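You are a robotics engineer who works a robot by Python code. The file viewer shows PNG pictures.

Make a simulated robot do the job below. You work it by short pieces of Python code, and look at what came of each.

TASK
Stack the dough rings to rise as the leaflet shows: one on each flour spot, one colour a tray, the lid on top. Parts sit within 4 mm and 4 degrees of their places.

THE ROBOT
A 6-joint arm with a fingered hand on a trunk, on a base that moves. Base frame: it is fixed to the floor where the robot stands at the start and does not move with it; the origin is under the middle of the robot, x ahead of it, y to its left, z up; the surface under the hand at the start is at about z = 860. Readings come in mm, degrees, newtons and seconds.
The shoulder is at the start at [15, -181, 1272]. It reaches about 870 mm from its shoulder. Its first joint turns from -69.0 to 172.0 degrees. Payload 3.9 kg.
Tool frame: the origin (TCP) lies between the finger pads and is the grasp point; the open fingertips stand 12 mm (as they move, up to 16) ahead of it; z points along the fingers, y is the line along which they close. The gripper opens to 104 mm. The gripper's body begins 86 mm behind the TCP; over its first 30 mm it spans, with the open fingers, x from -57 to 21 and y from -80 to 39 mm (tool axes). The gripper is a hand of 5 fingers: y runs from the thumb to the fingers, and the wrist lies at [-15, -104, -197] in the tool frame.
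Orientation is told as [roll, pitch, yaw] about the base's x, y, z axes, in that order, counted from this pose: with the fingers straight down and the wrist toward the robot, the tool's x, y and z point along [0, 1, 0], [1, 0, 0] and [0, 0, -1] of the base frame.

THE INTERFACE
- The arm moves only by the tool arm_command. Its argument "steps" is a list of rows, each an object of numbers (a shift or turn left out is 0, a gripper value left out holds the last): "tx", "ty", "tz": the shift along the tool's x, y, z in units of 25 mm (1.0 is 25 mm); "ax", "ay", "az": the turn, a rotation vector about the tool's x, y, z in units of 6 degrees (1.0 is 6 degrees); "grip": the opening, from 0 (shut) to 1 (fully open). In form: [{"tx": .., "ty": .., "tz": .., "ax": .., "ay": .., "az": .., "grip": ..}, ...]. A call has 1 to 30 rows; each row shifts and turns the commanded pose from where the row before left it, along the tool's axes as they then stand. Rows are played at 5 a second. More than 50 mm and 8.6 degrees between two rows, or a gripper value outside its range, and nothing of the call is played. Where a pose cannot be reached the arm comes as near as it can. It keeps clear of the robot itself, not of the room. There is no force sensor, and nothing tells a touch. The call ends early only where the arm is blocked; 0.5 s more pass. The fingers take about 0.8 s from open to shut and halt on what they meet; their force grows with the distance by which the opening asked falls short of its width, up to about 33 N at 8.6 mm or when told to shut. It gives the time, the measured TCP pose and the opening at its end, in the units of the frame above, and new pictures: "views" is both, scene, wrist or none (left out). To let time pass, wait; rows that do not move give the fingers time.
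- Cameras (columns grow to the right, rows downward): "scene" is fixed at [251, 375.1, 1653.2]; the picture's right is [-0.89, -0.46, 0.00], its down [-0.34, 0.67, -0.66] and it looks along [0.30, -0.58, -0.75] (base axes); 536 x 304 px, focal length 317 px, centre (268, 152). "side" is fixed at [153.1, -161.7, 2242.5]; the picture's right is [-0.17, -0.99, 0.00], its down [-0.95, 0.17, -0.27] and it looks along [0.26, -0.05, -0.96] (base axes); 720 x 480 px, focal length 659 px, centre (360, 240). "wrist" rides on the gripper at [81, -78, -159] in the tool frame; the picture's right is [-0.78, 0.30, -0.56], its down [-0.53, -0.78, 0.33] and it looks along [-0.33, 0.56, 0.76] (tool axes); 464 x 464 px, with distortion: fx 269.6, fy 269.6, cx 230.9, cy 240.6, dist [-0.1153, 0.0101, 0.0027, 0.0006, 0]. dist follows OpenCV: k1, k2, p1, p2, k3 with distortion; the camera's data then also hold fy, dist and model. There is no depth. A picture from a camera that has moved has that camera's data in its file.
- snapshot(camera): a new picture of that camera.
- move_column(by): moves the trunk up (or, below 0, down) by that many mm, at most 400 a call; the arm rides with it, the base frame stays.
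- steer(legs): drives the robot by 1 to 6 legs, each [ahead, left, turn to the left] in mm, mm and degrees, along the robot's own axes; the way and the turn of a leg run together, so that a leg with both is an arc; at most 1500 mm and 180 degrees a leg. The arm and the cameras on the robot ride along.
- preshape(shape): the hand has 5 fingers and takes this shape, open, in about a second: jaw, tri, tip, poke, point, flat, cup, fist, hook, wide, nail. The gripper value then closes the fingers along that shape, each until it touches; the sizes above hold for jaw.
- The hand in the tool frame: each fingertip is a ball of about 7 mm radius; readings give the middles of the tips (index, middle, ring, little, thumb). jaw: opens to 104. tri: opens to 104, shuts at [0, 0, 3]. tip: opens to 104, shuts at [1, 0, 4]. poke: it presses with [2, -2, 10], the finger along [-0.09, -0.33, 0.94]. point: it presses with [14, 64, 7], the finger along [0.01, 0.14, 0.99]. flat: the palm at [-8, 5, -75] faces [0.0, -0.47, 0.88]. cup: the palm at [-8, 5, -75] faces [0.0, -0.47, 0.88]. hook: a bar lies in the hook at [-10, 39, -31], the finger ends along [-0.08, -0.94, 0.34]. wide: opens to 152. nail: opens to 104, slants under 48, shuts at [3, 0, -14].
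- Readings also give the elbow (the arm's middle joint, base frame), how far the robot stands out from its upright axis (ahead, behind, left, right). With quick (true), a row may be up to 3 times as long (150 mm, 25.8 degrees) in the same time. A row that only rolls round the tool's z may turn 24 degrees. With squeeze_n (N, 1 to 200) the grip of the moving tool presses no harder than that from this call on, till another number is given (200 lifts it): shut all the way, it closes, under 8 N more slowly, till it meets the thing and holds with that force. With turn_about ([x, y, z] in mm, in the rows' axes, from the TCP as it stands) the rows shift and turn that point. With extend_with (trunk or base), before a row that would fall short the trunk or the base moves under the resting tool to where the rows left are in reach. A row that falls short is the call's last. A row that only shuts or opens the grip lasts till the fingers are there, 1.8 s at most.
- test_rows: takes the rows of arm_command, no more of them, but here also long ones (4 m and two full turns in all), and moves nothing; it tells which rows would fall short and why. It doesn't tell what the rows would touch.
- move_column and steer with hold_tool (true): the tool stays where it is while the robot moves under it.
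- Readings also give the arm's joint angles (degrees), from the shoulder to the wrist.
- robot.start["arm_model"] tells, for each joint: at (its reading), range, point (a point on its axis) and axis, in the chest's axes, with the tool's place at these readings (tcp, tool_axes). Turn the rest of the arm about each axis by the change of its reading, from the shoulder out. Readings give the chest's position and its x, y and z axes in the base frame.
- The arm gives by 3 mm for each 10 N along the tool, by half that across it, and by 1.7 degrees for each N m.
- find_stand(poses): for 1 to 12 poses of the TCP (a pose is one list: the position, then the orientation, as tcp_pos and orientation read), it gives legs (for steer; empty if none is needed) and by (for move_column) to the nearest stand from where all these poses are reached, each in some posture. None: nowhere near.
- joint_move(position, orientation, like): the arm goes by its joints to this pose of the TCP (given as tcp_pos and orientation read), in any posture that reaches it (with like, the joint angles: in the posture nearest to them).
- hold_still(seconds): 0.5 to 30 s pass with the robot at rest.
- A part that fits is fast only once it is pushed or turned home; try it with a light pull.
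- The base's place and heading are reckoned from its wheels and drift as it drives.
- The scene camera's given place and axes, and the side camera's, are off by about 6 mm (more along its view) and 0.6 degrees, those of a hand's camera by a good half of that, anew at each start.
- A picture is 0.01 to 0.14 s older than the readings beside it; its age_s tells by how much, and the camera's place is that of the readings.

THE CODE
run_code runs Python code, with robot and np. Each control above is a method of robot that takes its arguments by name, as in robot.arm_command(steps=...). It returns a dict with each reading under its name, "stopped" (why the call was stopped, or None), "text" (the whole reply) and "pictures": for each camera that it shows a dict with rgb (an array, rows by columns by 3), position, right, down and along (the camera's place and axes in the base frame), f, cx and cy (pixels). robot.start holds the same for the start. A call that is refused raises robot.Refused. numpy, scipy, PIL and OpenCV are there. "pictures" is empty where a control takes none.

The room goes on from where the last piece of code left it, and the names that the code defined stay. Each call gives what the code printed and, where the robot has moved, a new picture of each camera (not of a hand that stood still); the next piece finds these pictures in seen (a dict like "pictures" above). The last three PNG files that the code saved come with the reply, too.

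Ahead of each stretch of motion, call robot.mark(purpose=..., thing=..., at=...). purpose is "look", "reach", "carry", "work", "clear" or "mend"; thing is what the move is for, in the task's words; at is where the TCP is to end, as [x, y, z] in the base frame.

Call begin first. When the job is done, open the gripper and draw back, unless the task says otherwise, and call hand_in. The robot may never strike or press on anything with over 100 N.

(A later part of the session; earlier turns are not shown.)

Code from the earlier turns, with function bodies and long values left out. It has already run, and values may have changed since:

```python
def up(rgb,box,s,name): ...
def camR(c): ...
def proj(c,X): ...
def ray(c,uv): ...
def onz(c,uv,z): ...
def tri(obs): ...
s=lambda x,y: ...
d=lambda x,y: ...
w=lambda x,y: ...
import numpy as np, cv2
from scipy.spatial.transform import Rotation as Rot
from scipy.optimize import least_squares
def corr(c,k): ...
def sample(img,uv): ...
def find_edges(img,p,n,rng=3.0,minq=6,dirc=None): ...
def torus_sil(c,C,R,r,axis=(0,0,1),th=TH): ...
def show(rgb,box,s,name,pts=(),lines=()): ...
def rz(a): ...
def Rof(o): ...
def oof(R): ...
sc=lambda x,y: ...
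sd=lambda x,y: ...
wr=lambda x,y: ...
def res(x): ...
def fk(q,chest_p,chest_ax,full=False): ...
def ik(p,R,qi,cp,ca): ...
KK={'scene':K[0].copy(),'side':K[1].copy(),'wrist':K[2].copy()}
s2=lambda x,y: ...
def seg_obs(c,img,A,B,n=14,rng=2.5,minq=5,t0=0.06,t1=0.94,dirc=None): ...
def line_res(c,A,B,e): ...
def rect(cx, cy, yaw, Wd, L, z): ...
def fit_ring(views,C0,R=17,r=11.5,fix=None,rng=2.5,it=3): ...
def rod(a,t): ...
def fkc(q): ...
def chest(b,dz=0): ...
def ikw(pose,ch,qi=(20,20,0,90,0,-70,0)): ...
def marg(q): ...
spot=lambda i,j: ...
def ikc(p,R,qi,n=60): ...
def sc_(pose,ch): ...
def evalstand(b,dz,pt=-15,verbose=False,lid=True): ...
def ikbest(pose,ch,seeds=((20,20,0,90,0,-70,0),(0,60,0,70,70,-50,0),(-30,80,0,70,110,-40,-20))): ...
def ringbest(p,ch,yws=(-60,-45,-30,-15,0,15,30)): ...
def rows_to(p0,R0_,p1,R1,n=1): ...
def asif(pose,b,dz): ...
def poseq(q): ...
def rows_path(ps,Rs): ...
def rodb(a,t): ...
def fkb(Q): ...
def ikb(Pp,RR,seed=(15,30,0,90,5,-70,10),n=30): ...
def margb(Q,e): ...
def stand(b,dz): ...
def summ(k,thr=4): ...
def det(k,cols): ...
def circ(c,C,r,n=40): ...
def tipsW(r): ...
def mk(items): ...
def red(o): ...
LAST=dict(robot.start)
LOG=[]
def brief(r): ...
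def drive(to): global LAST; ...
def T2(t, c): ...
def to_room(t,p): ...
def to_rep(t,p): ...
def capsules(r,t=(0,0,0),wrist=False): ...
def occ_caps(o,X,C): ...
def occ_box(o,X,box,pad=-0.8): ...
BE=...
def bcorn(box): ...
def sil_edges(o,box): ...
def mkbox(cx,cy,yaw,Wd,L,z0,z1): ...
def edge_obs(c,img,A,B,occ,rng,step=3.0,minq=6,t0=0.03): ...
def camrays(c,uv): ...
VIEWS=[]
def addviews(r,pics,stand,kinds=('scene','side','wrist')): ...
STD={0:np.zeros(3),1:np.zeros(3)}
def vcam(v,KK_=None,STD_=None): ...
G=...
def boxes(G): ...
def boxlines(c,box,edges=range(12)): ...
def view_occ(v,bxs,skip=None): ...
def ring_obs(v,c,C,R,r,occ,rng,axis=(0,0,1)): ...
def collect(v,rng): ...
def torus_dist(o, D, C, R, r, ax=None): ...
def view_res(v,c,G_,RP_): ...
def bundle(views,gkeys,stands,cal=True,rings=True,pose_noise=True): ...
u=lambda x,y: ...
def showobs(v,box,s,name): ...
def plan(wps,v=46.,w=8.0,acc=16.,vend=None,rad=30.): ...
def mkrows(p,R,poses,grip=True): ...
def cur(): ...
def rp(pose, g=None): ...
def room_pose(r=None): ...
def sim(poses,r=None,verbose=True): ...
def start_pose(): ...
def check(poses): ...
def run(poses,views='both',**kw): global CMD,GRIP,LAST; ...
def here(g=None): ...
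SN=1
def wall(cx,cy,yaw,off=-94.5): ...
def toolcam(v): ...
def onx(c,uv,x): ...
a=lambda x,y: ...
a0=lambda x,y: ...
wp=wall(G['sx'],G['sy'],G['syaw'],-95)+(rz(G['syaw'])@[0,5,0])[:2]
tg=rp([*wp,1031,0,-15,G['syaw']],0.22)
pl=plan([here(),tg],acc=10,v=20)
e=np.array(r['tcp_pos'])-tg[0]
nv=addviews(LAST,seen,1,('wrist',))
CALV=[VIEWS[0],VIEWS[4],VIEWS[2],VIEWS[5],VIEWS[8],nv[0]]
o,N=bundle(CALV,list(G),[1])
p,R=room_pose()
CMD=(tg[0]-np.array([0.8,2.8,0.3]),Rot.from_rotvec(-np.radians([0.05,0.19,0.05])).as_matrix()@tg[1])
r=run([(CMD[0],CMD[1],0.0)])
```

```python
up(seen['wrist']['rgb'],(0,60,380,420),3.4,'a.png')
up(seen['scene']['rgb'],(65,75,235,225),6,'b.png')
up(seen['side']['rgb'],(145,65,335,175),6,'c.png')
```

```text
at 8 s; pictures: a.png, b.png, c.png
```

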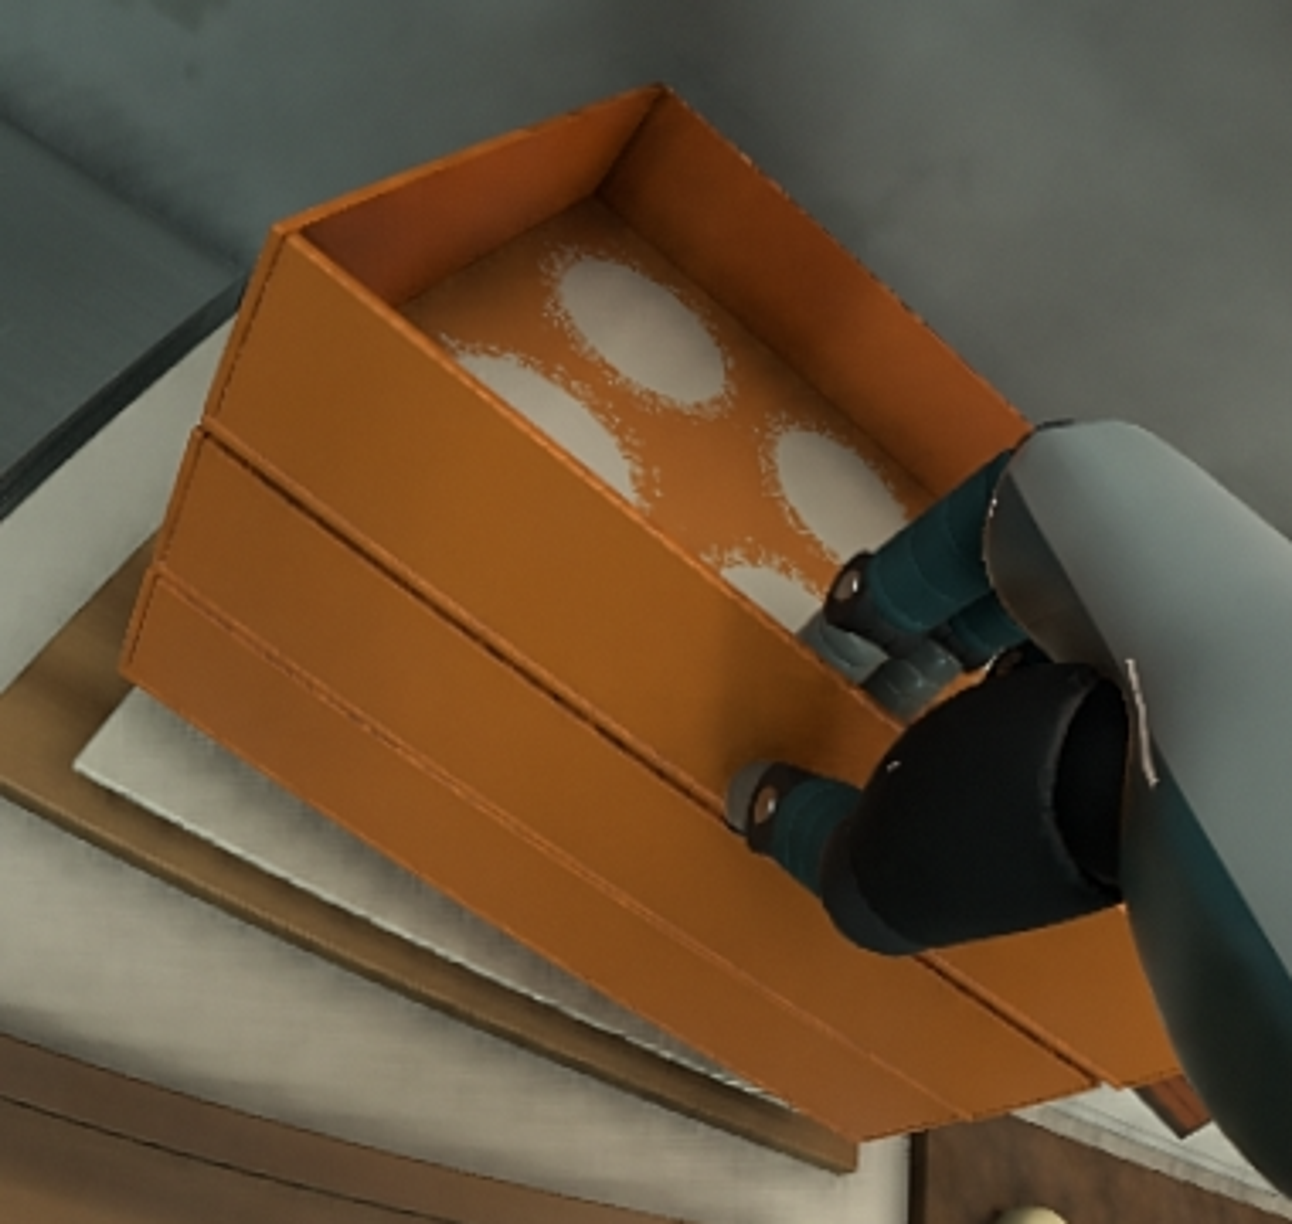

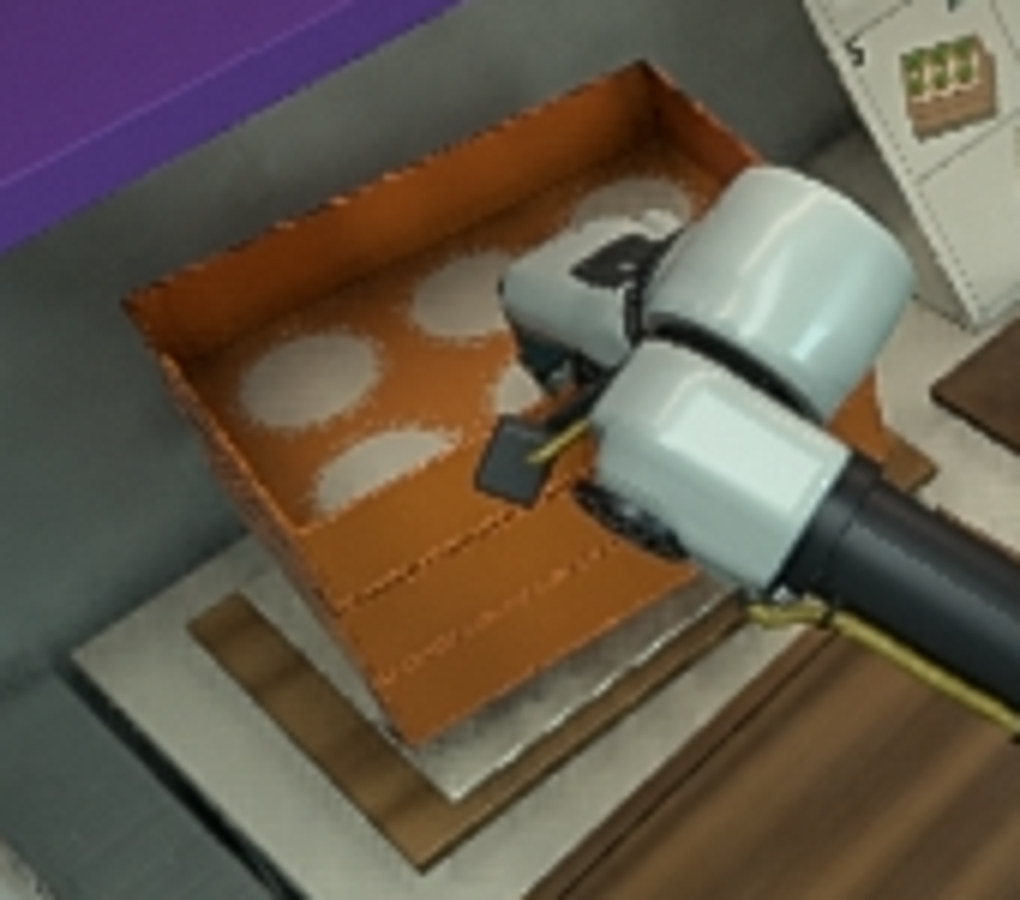

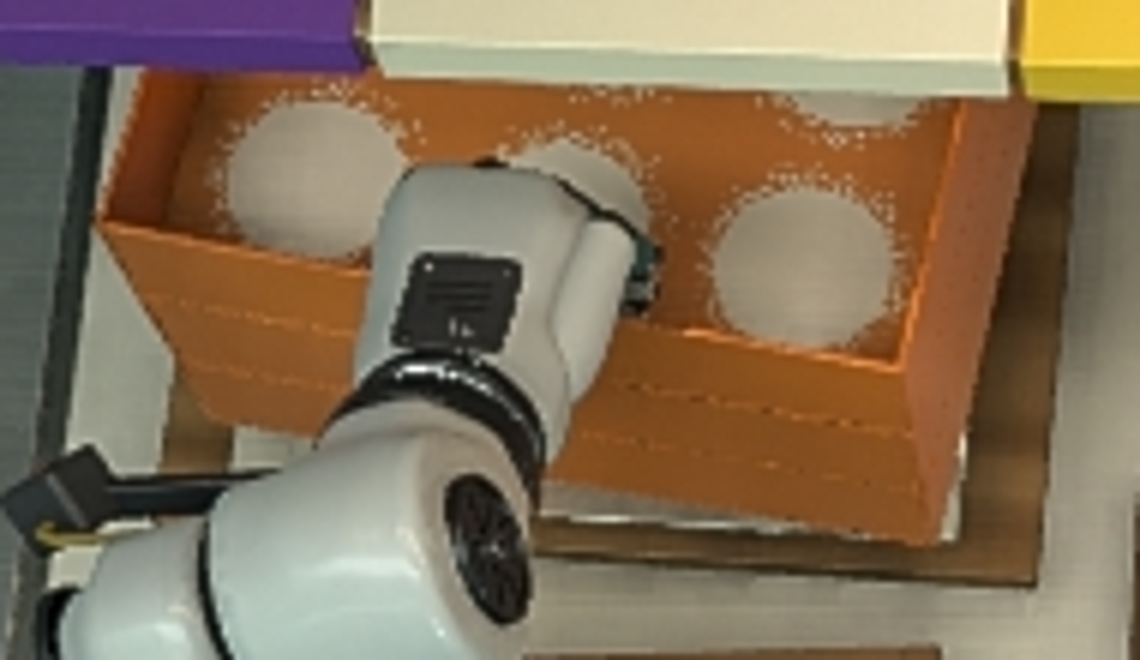

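```python
lib6=r'''
TW,TL,TH_=190.,270.,50.
def tray_box(C,R): return (C+R@[0,0,-TH_/2],R,np.array([TW/2,TL/2,TH_/2]))   # C = middle of the rim plane
def tray_walls(C,R):
    return [(C+R@[sx*(TW/2-1.5),0,-25],R,np.array([1.5,TL/2,25])) for sx in(-1,1)]+[(C+R@[0,sy*(TL/2-1.5),-25],R,np.array([TW/2,1.5,25])) for sy in(-1,1)]
def spot_obs(v,c,C,R,sp,rad,occ,rng):
    th=np.linspace(0,2*np.pi,40,endpoint=False); u=np.c_[np.cos(th),np.sin(th),0*th]
    X=C+(np.array(sp)+rad*u)@R.T; q=(X-c['position'])@camR(c).T
    if (q[:,2]<30).any() or (np.hypot(q[:,0],q[:,1])>1.6*q[:,2]).any(): return None
    p=proj(c,X); t=np.roll(p,-1,0)-np.roll(p,1,0); n=np.c_[t[:,1],-t[:,0]]; n/=np.linalg.norm(n,axis=1)[:,None]
    n*=np.sign(((p-p.mean(0))*n).sum(1))[:,None]
    e,ok,m=find_edges(v['rgb'],p,n,rng,8,dirc=(0,-.5,-1))
    for f in (-4,4):
        X2=C+(np.array(sp)+(rad+f)*u)@R.T; ok&=~occ(c['position'],X2)
        for wb in tray_walls(C,R): ok&=~occ_box(c['position'],X2,wb,0)
    return e[ok] if ok.sum()>=8 else None
def on_plane(c,D,C,R,z):
    o=R.T@(c['position']-C); d=D@R; t=(z-o[2])/d[:,2]; return o+d*t[:,None],t
def mkview(kind,pics=None,r=None):
    pics=pics or seen; r=r or LAST
    return dict(kind=kind,cam={a:b for a,b in pics[kind].items() if a!='rgb'},rgb=pics[kind]['rgb'],r={a:b for a,b in r.items() if a!='pictures'},stand=SN)
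'''
exec(lib6)
C0=np.array([G['sx'],G['sy'],G['sz1']]); Rs0=rz(G['syaw'])
sv=[VIEWS[0],VIEWS[4],VIEWS[8],VIEWS[9]]
x=np.r_[-45.,33.,np.ravel([[43*(1-2*i),85.3*(1-j)] for i in(0,1) for j in(0,1,2)])]
for rng in (3,2,1.5):
    O=[]
    for v in sv:
        c=vcam(v); occ=view_occ(v,{})
        for k in range(6):
            e=spot_obs(v,c,C0,Rs0,[x[2+2*k],x[3+2*k],x[0]],x[1],occ,rng)
            if e is not None: O.append((c,k,ray(c,e)))
    def f(y):
        out=[]
        for c,k,D in O:
            Q,t=on_plane(c,D,C0,Rs0,y[0]); out.append((np.linalg.norm(Q[:,:2]-y[2+2*k:4+2*k],axis=1)-y[1])/t*c['f'])
        return np.concatenate(out)
    o=least_squares(f,x,loss='cauchy',f_scale=.4); x=o.x
print(x[:2],x[2:].reshape(6,2),np.median(np.abs(o.fun)),[(k,len(D)) for c,k,D in O])
```

```text
[-45.12  30.54] [[ 42.8   85.1 ]
 [ 42.49  -0.52]
 [ 42.69 -85.17]
 [-43.06  84.67]
 [-43.28  -0.42]
 [-43.01 -85.96]] 0.3210588668301682 [(0, 40), (1, 40), (2, 40), (3, 21), (4, 21), (5, 21), (3, 30), (4, 29), (5, 30), (0, 39), (1, 28), (3, 24), (4, 19), (0, 37), (1, 26), (3, 16), (4, 8)]
at 8 s; pictures: none, as the robot has not moved
```

```python
lib7=r'''
SP=np.array([[42.9*(1-2*i),85.2*(1-j),-45.1] for i in(0,1) for j in(0,1,2)])
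def fit_tray(views,C,R,others={},rngs=(3,2,1.5),skip=(),spots=True,dof=range(6),extra=None):
    C=np.array(C,float); dof=list(dof)
    for rng in rngs:
        O=[]
        for v in views:
            c=vcam(v); occ=view_occ(v,others); b=tray_box(C,R); Cn=bcorn(b); v['tobs']=[]
            if extra: 
                occ0=occ; occ=lambda o,X,occ0=occ0:occ0(o,X)|occ_caps(o,X,extra)
            for i in sil_edges(c['position'],b):
                if i in skip: continue
                e=edge_obs(c,v['rgb'],Cn[BE[i][0]],Cn[BE[i][1]],occ,rng)
                if len(e)>=3: O.append((c,'e',i,ray(c,e))); v['tobs'].append(e)
            for k in (range(6) if spots is True else spots or []):
                e=spot_obs(v,c,C,R,SP[k],30.5,occ,rng)
                if e is not None: O.append((c,'s',k,ray(c,e))); v['tobs'].append(e)
        def un(y):
            x=np.zeros(6); x[dof]=y; return C+x[:3],Rot.from_rotvec(np.radians(x[3:])).as_matrix()@R
        def f(y):
            C1,R1=un(y); Cn=bcorn(tray_box(C1,R1)); out=[]
            for c,ty,i,D in O:
                if ty=='e':
                    n=np.cross(Cn[BE[i][0]]-c['position'],Cn[BE[i][1]]-c['position']); r=D@n/np.linalg.norm(n)*c['f']/.3
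                else:
                    Q,t=on_plane(c,D,C1,R1,SP[i][2]); r=(np.linalg.norm(Q[:,:2]-SP[i][:2],axis=1)-30.5)/t*c['f']/.6
                out.append(r)
            return np.concatenate(out)
        o=least_squares(f,np.zeros(len(dof)),loss='cauchy',f_scale=1.2); C,R=un(o.x)
    print('tray',C,'rpy',Rot.from_matrix(R).as_euler('xyz',degrees=True),'res',np.median(np.abs(o.fun)).round(2),len(o.fun),'inl',(np.abs(o.fun)<2).mean().round(2))
    return C,R
def showtray(v,C,R,box,s,name,more=[]):
    c=vcam(v); show(v['rgb'],box,s,name,pts=[(e,'red') for e in v.get('tobs',[])],lines=[(l,'cyan') for l in boxlines(c,tray_box(C,R))]+more)
def init_pose(man,C,R,dof=range(6)):
    dof=list(dof)
    def un(y):
        x=np.zeros(6); x[dof]=y; return C+x[:3],Rot.from_rotvec(np.radians(x[3:])).as_matrix()@R
    o=least_squares(lambda y:np.concatenate([proj(c,un(y)[0]+un(y)[1]@np.array(X))[0]-uv for c,X,uv in man]),np.zeros(len(dof))); print(np.abs(o.fun).max()); return un(o.x)
def in_tool(C,R,r=None):
    p,Rt=room_pose(r); return Rt.T@(C-p),Rt.T@R
'''
exec(lib7)
vs=[mkview(k) for k in ('scene','side','wrist')]; cs=[vcam(v) for v in vs]
a=lambda x,y:np.array([x/3.4,60+y/3.4]); b=lambda x,y:np.array([65+x/6,75+y/6]); c_=lambda x,y:np.array([145+x/6,65+y/6])
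man=[(cs[2],(-95,135,0),a(274,227)),(cs[2],(95,135,0),a(661,83)),(cs[2],(-95,135,-50),a(202,420)),(cs[0],(95,135,0),b(121,303)),(cs[0],(95,-135,0),b(643,59)),(cs[0],(-95,135,0),b(297,533)),(cs[1],(-95,135,0),c_(97,222)),(cs[1],(-95,-135,0),c_(902,370))]
C1,R1=init_pose(man,C0,Rs0); C1,R1=fit_tray(vs,C1,R1,skip=(0,1,2,3))
print('tool',in_tool(C1,R1))
man=[(cs[2],(-95,135,-50),a(118,670)),(cs[2],(-95,-135,-50),a(862,1142)),(cs[0],(-95,135,-50),b(414,746)),(cs[1],(-95,135,-50),c_(212,418)),(cs[1],(-95,-135,-50),c_(940,545))]
C3,R3=init_pose(man,C0-[0,0,100],Rs0,(0,1,2,5)); C3,R3=fit_tray(vs,C3,R3,skip=(4,5,6,7),spots=False,dof=(0,1,2,5))
showtray(vs[2],C1,R1,(0,60,380,420),3.2,'a.png')
```

```text
1.2212542400813788
tray [ 850.12  -42.51 1061.81] rpy [ -0.07   0.98 -21.31] res 0.67 355 inl 0.91
tool (array([-12.84,  97.55,  -4.82]), array([[-0.12,  0.99, -0.  ],
       [ 0.95,  0.12,  0.28],
       [ 0.28,  0.03, -0.96]]))
0.5959739070378589
tray [851.24 -40.73 961.21] rpy [  0.     0.   -20.84] res 0.5 151 inl 0.86
at 8 s; pictures: a.png
```

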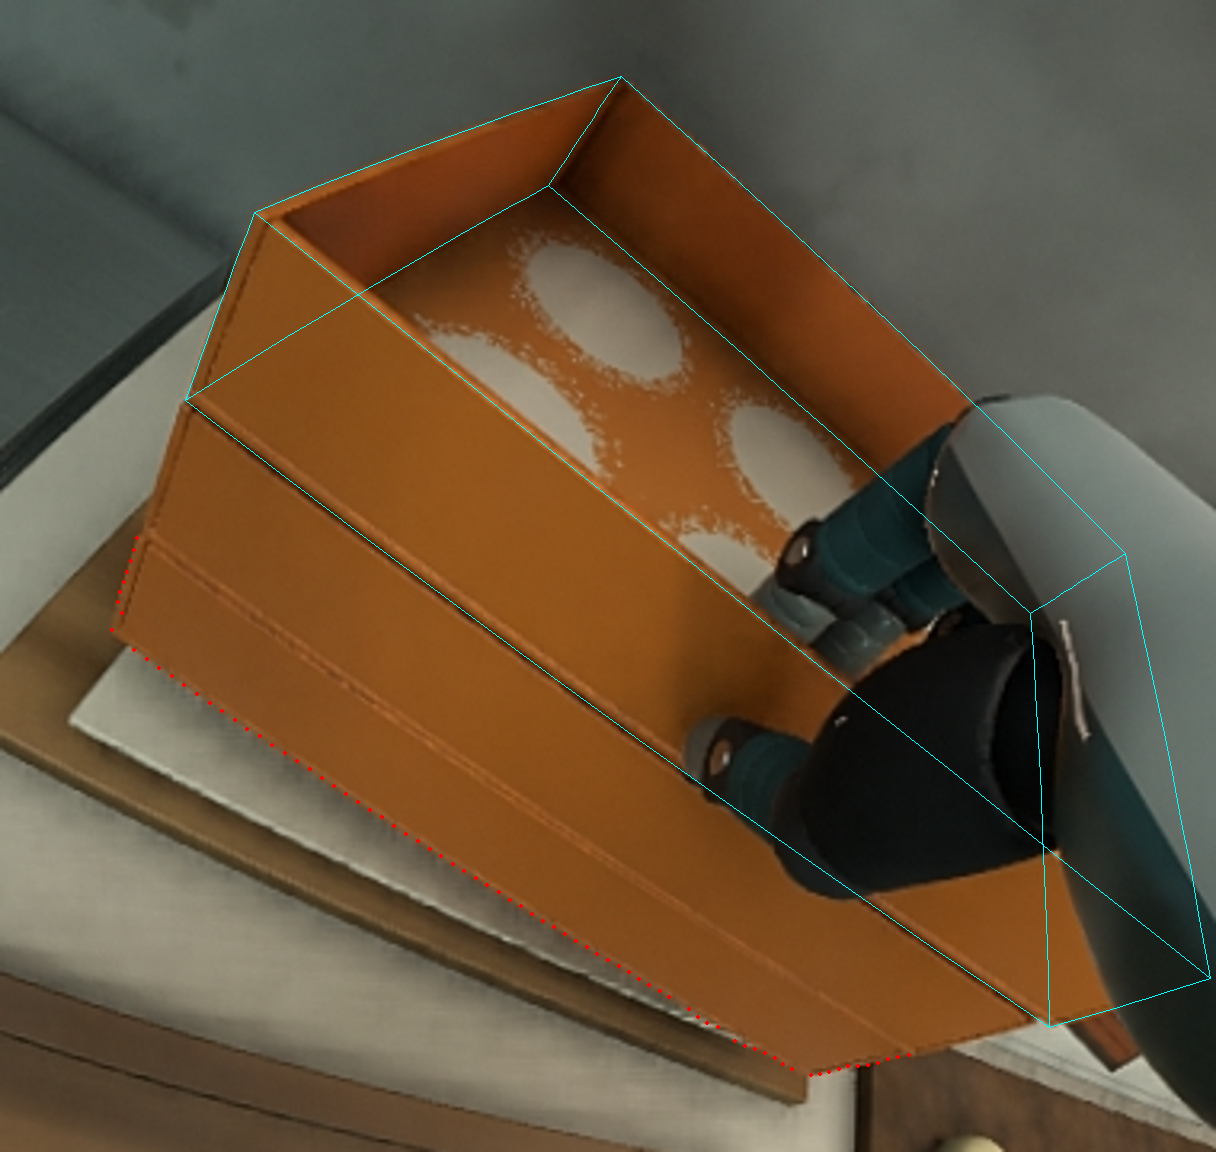

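```python
tg=(CMD[0]+[0,0,24],CMD[1],0.0)
robot.mark(purpose='carry',thing='first tray',at=[float(x) for x in tg[0]])
r=run(plan([here(),tg],acc=7,v=12)); print(r['fingertips'])
```

```text
t 9.6 room [ 763.51   -6.77 1057.4 ] [ -0.1  -15.   -14.27] err [-0.99  1.52  2.7 ] [-0.04  0.21 -0.05] w 0.0 q [ 48.  16.   0.  74.  -6. -72.  20.] chest z 1272.0
[[6.5, 6.0, 3.6], [-11.1, 3.9, 2.8], [-28.0, 1.8, -0.7], [-41.6, 4.2, -13.1], [1.0, -5.5, 2.2]]
at 10 s; pictures: scene, wrist, side
```

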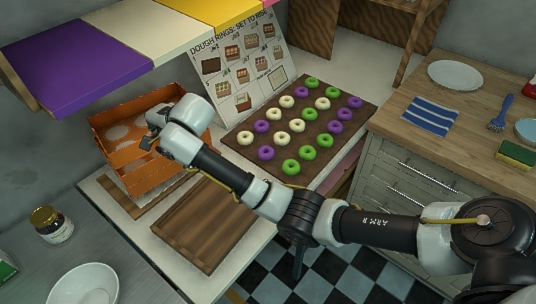

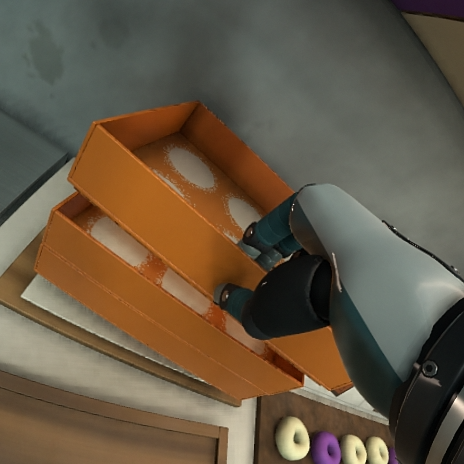

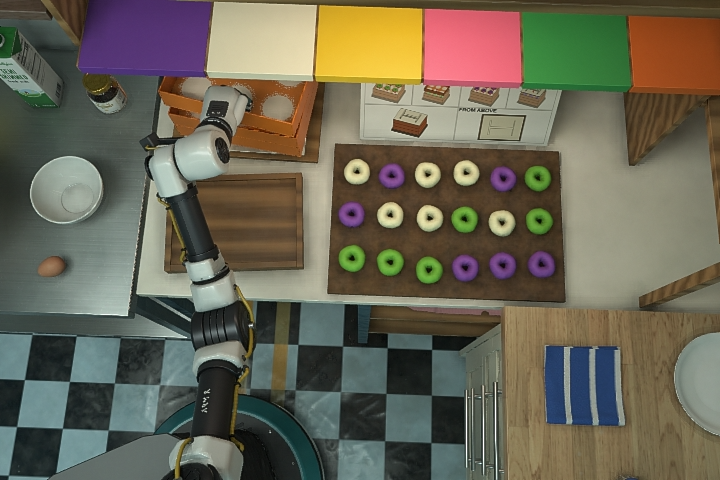

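```python
vs=[mkview(k) for k in ('scene','side','wrist')]; cs=[vcam(v) for v in vs]
man=[(cs[2],(-95,135,0),(95,121)),(cs[2],(95,135,0),(198,100)),(cs[2],(-95,135,-50),(67.5,178)),(cs[2],(-95,-135,-50),(335,394)),(cs[0],(95,135,0),(86,117))]
C1,R1=init_pose(man,C1,R1); C1,R1=fit_tray(vs,C1,R1,skip=(2,))
print('tool',in_tool(C1,R1)); print(bcorn(tray_box(C1,R1))[:4])
showtray(vs[2],C1,R1,(0,60,380,420),3.2,'a.png'); showtray(vs[0],C1,R1,(65,70,235,225),6,'b.png')
```

```text
1.9737826038490311
tray [ 849.34  -48.75 1079.49] rpy [ -0.02   5.3  -25.22] res 0.63 382 inl 0.84
tool (array([-19.51,  96.06,   2.91]), array([[-0.19,  0.98, -0.02],
       [ 0.92,  0.18,  0.35],
       [ 0.34,  0.05, -0.94]]))
[[ 817.1   115.65 1038.44]
 [ 702.06 -128.62 1038.53]
 [ 873.21 -209.23 1020.96]
 [ 988.25   35.03 1020.87]]
at 10 s; pictures: a.png, b.png
```

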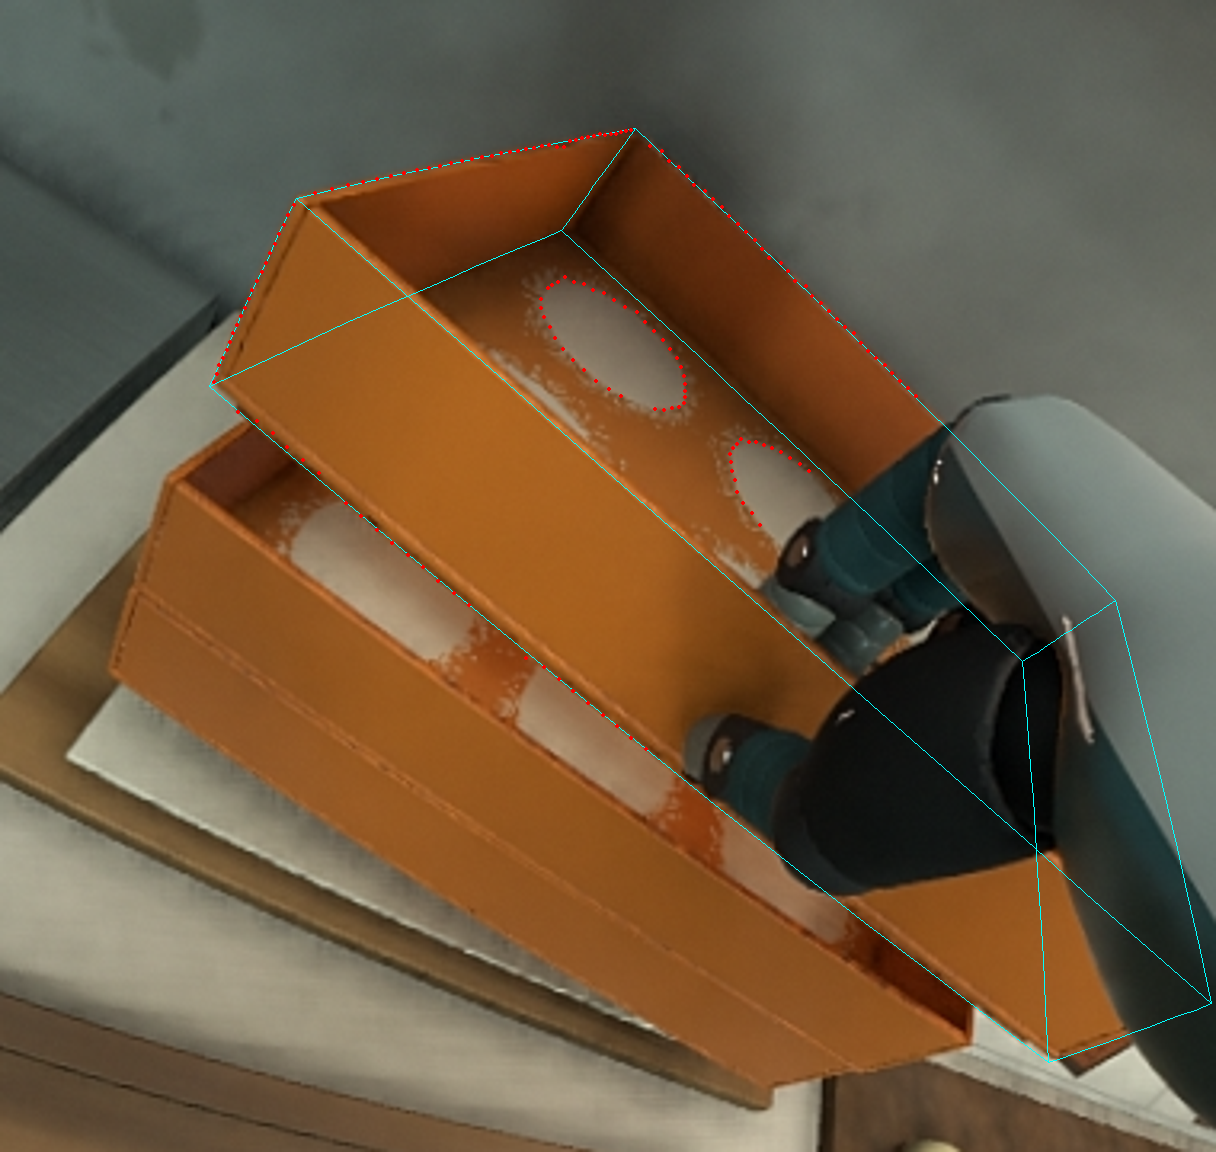

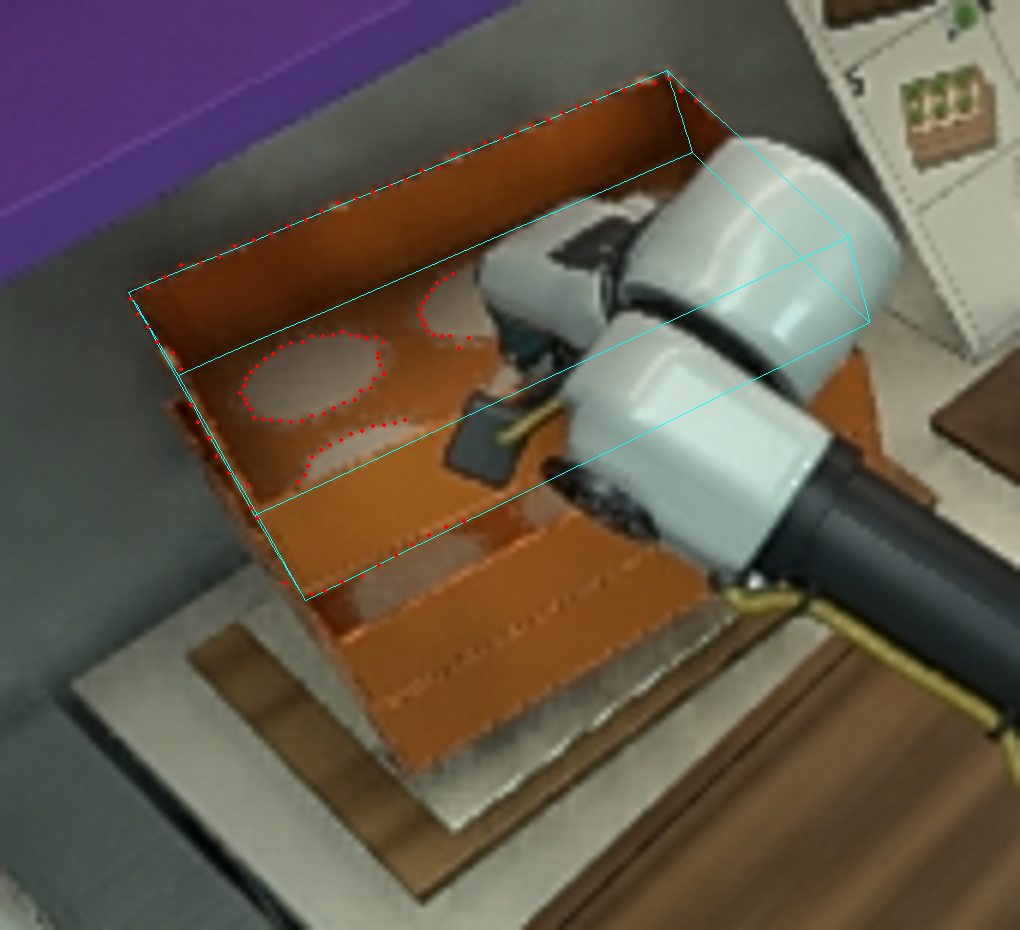

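```python
Ct,Rt=in_tool(C1,R1)
def hand_for(C,R,Ct,Rt,g=0.0):
    Rh=R@Rt.T; p=np.array(C)-Rh@Ct; t=STD[SN]; return (to_rep(t,p),rz(-t[2])@Rh,g)
Bc=np.array([G['bx'],G['by'],G['bz']]); Rb=rz(G['byaw'])
wps=[here(),hand_for([835,-42,1092],rz(-24),Ct,Rt),hand_for([Bc[0]+4,Bc[1],1088],Rb,Ct,Rt),hand_for(Bc+[0,0,50+17],Rb,Ct,Rt)]
pl=plan(wps,v=36,acc=9,rad=[14,45]); Q,m=sim(pl)
print(oof(pl[-1][1]),pl[-1][0])
p,R=start_pose(); tr=robot.test_rows(steps=mkrows(p,R,pl))['text'].split('\n')[0]; print(tr)
if tr.startswith('every'):
    robot.mark(purpose='carry',thing='first tray',at=[float(x) for x in pl[-1][0]])
    r=run(pl); print(r['fingertips'])
```

```text
rows 15 margin 5.9 at 9 [ -1.  30.   0. 138.   7. -80.  29.] maxdq 9.3 end [-11.  21.   0. 128.  -2. -60.  25.]
[ -1.15 -20.21   2.67] [508.21  32.55 928.79]
every row is in reach
t 13.8 room [510.5   46.28 930.8 ] [ -1.3  -20.2    3.03] err [-0.21  1.65  2.01] [-0.14  0.   -0.02] w 0.0 q [-10.  19.   0. 128.  -3. -62.  23.] chest z 1271.7
[[6.5, 6.0, 3.6], [-11.1, 3.9, 2.8], [-28.0, 1.8, -0.7], [-41.8, 3.4, -13.4], [1.0, -5.5, 2.2]]
at 14 s; pictures: scene, wrist, side
```

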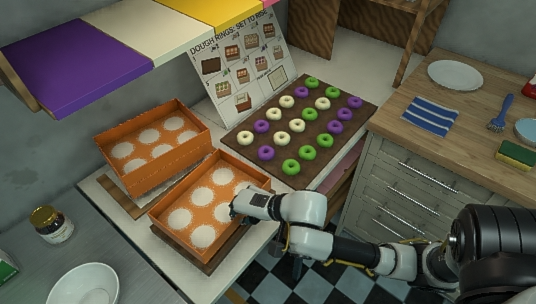

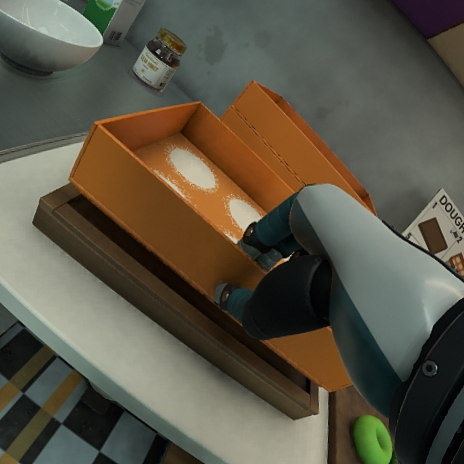

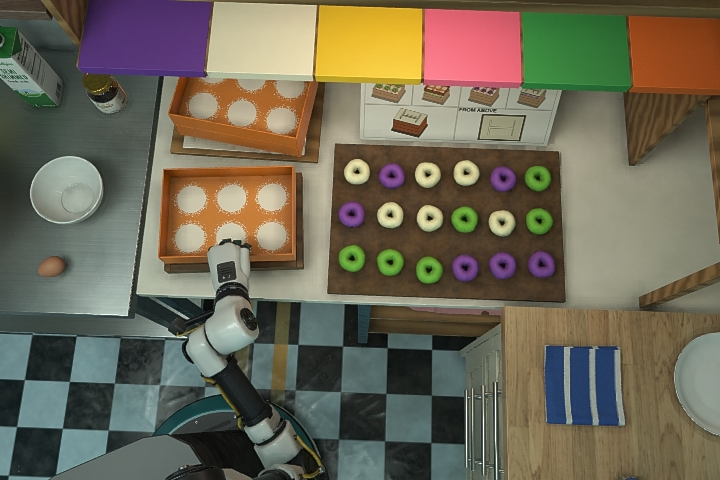

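```python
vs=[mkview(k) for k in ('scene','side','wrist')]
p,Rh=room_pose(); C1,R1=fit_tray(vs,p+Rh@Ct,Rh@Rt)
print('only fixed'); fit_tray(vs[:2],C1,R1); print('only wrist'); fit_tray(vs[2:],C1,R1)
print('in base frame',(C1-Bc)@Rb)
v=vs[2]; v['has']=('base','board'); v['extra']={'t':tray_box(C1,R1)}; collect(v,2)
c=vcam(v); print([(o[1],o[2],np.round(np.median(line_res(c,*bcorn(boxes(G)[o[1]])[list(BE[o[2]][:2])],o[4])),2)) for o in v['obs'] if o[0]=='box'])
fit_tray(vs,C1,R1)
showtray(v,C1,R1,(20,90,380,440),3.4,'a.png',more=[(l,'yellow') for l in boxlines(c,boxes(G)['base'])])
up(v['rgb'],(25,140,145,260),9,'b.png')
up(v['rgb'],(260,340,370,430),9,'c.png')
```

```text
tray [602.43  30.95 961.48] rpy [ 0.19 -0.01 -8.67] res 0.59 780 inl 0.86
only fixed
tray [602.21  31.1  960.64] rpy [ 0.43 -0.52 -8.7 ] res 0.44 605 inl 0.91
only wrist
tray [600.93  30.32 963.04] rpy [-0.06  0.28 -8.51] res 0.74 171 inl 0.78
in base frame [-0.35  1.07 68.86]
[('base', 0, np.float64(0.04)), ('base', 7, np.float64(-1.27)), ('base', 8, np.float64(1.55)), ('base', 9, np.float64(0.57)), ('board', 3, np.float64(-0.98))]
tray [602.43  30.95 961.48] rpy [ 0.19 -0.01 -8.67] res 0.59 780 inl 0.86
at 14 s; pictures: a.png, b.png, c.png
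```

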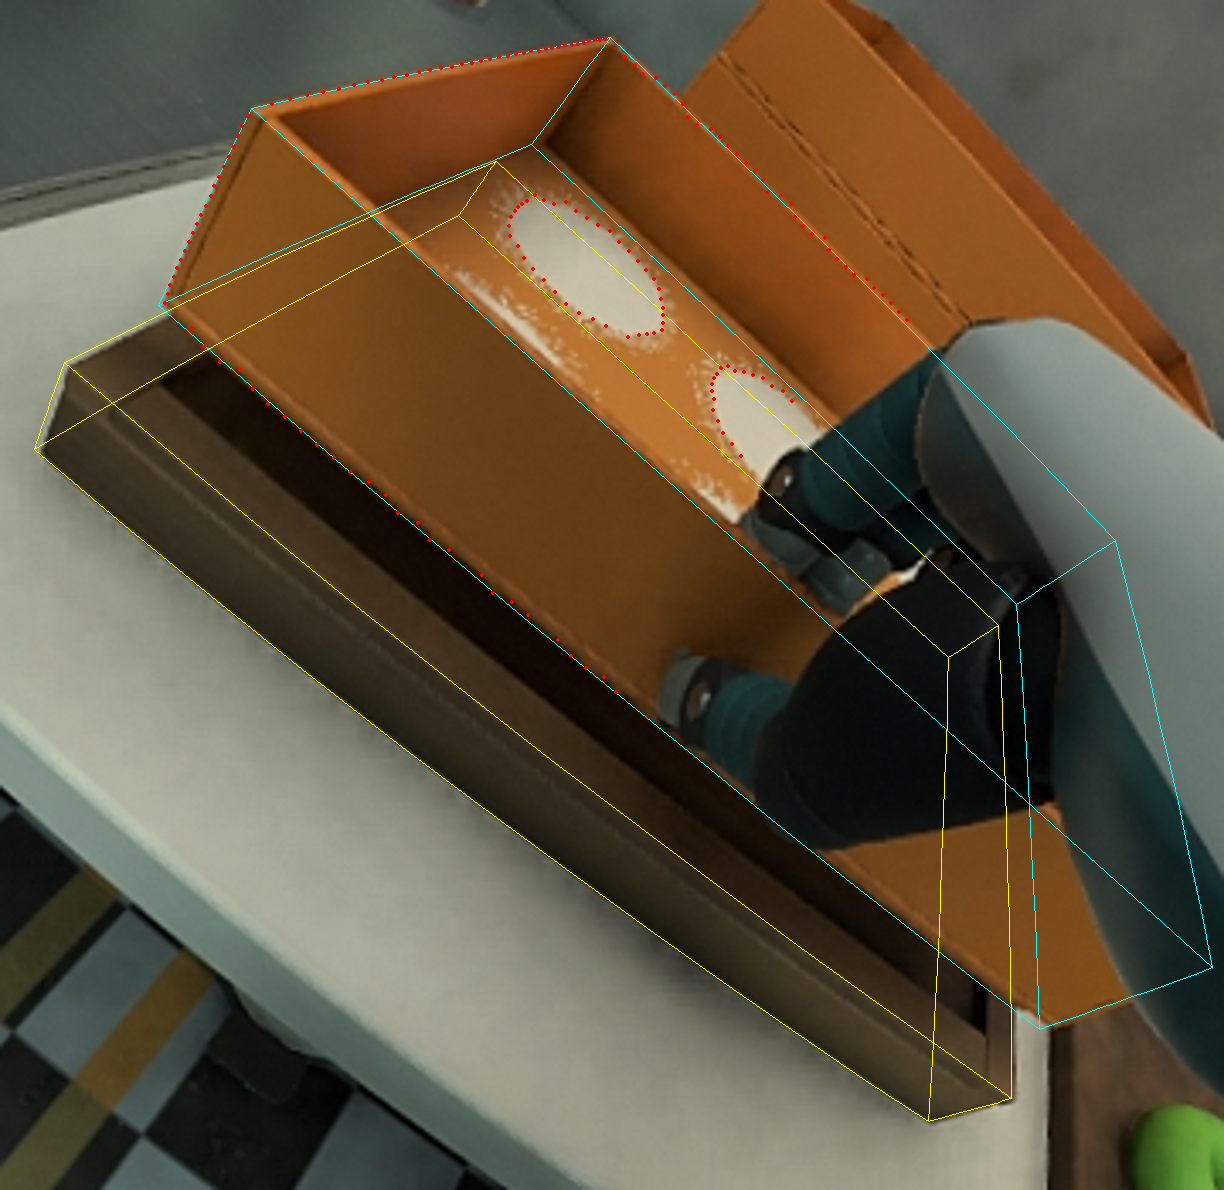

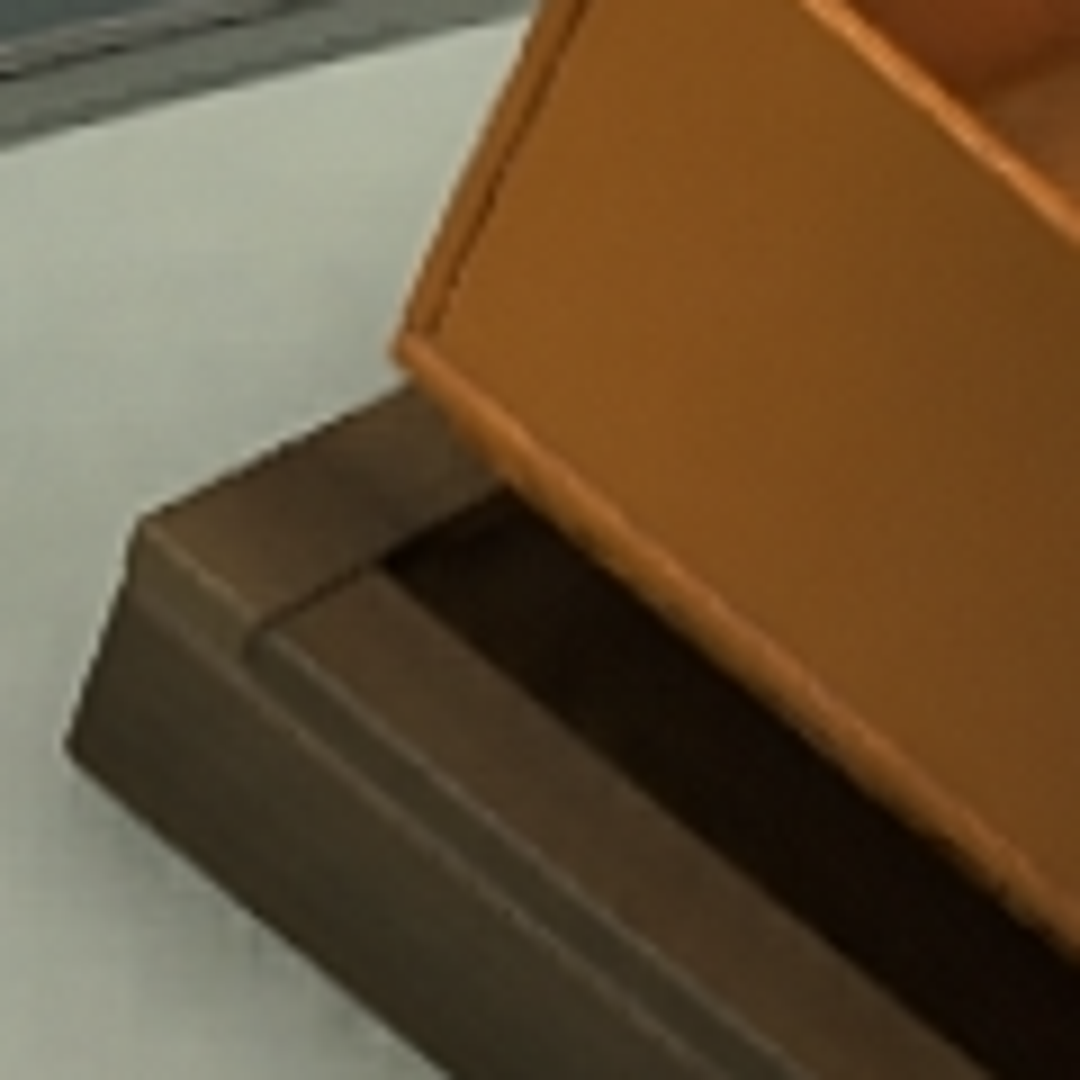

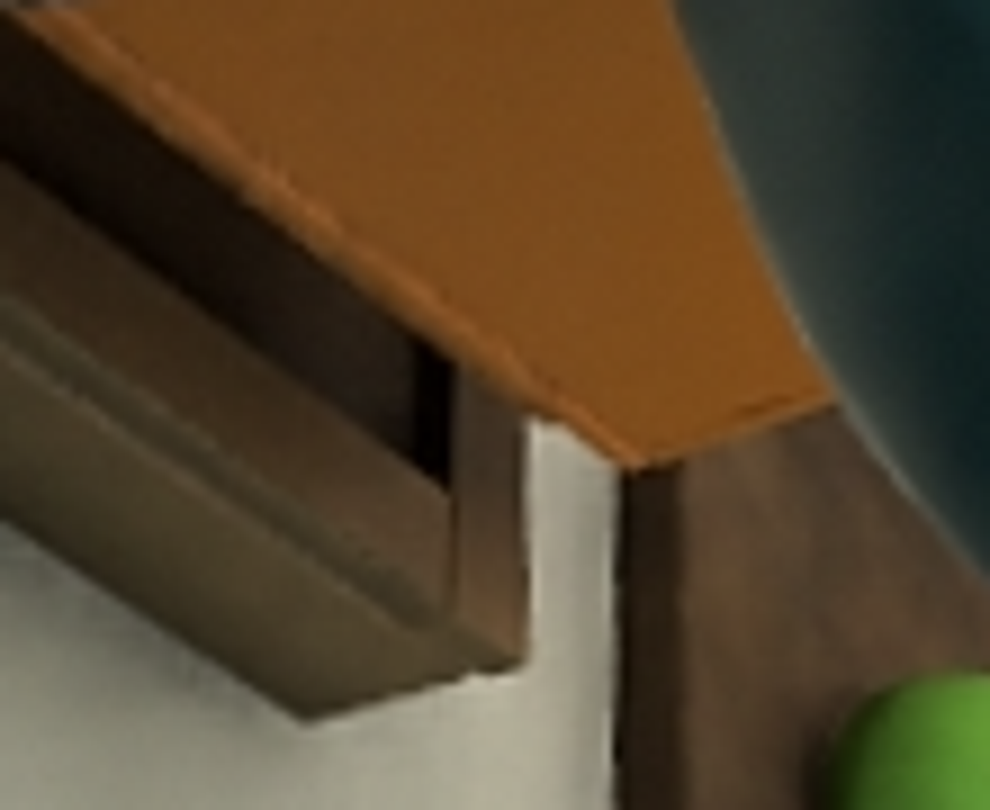

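```python
C2,R2=fit_tray(vs[:2],C3+[0,0,50],R3,others={'t':tray_box(C1,R1)},skip=(0,1,2,3),dof=(0,1,2,5))
print('pitch',G['sz1']-C2[2])
Ct,Rt=in_tool(np.array([602.3,31.0,961.2]),Rot.from_euler('xyz',[0.2,-0.2,-8.67],degrees=True).as_matrix())
def comp(tg):
    # shift a target by the arm's present offset from its command
    p,R=cur(); return (tg[0]+(CMD[0]-p),(CMD[1]@R.T)@tg[1],tg[2])
w1=comp(hand_for(Bc+[0,0,48+10],Rb,Ct,Rt)); w2=comp(hand_for(Bc+[0,0,48-1.5],Rb,Ct,Rt))
pl=plan([here(),w1,w2],v=6,acc=4,rad=3); sim(pl)
robot.mark(purpose='carry',thing='first tray',at=[float(x) for x in w2[0]])
r=run(pl); print(r['fingertips'])
```

```text
tray [ 850.84  -42.87 1010.2 ] rpy [  0.     0.   -21.93] res 0.51 382 inl 0.92
pitch 49.8310418931768
rows 5 margin 17.1 at 0 [-11.  20.   0. 127.  -2. -60.  25.] maxdq 2.1 end [-12.  20.   0. 124.  -2. -56.  24.]
t 15.1 room [510.81  44.78 911.5 ] [ -1.1  -20.2    3.63] err [0.   2.04 4.47] [ 0.22 -0.21  0.26] w 0.0 q [-12.  19.   0. 125.  -2. -58.  24.] chest z 1272.4
[[6.5, 6.0, 3.6], [-10.7, 3.4, 3.1], [-26.9, 1.4, 0.4], [-42.7, 1.6, -12.7], [1.1, -7.1, 2.1]]
at 15 s; pictures: scene, wrist, side
```

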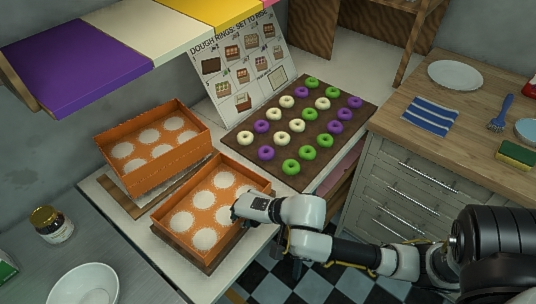

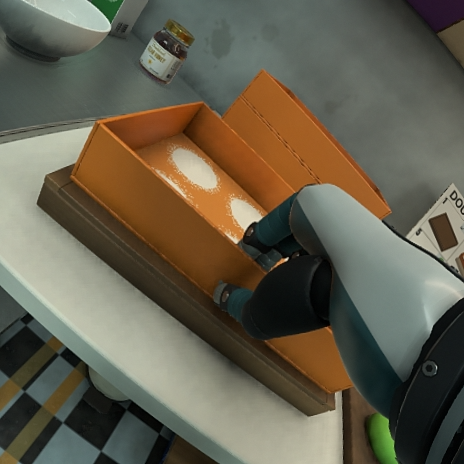

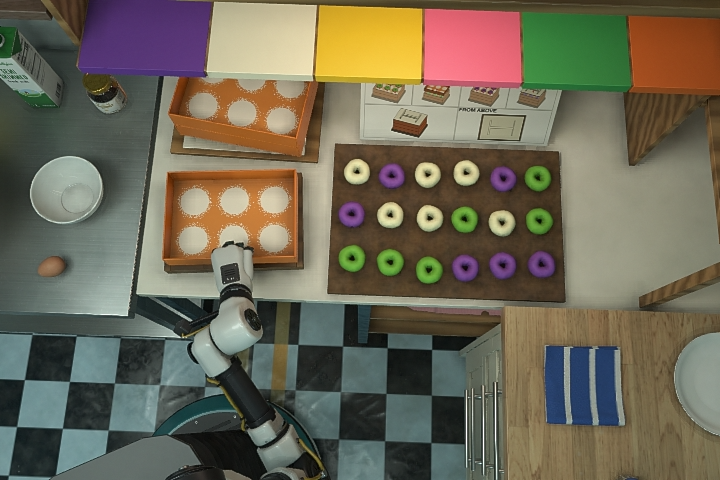

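```python
vs=[mkview(k) for k in ('scene','side','wrist')]
p,Rh=room_pose(); C1,R1=fit_tray(vs,p+Rh@Ct,Rh@Rt,others={'b':boxes(G)['base']},skip=(0,1,2,3))
fit_tray(vs[:2],C1,R1,skip=(0,1,2,3))
print('in base frame',(C1-Bc)@Rb)
up(vs[2]['rgb'],(25,110,175,260),6,'b.png')
up(vs[0]['rgb'],(140,140,290,285),7,'c.png')
```

```text
tray [602.13  28.1  942.32] rpy [ 0.73 -0.36 -8.68] res 0.54 656 inl 0.86
tray [602.27  28.88 941.05] rpy [ 0.31 -0.72 -8.74] res 0.49 510 inl 0.89
in base frame [-0.25 -1.79 49.71]
at 15 s; pictures: b.png, c.png
```

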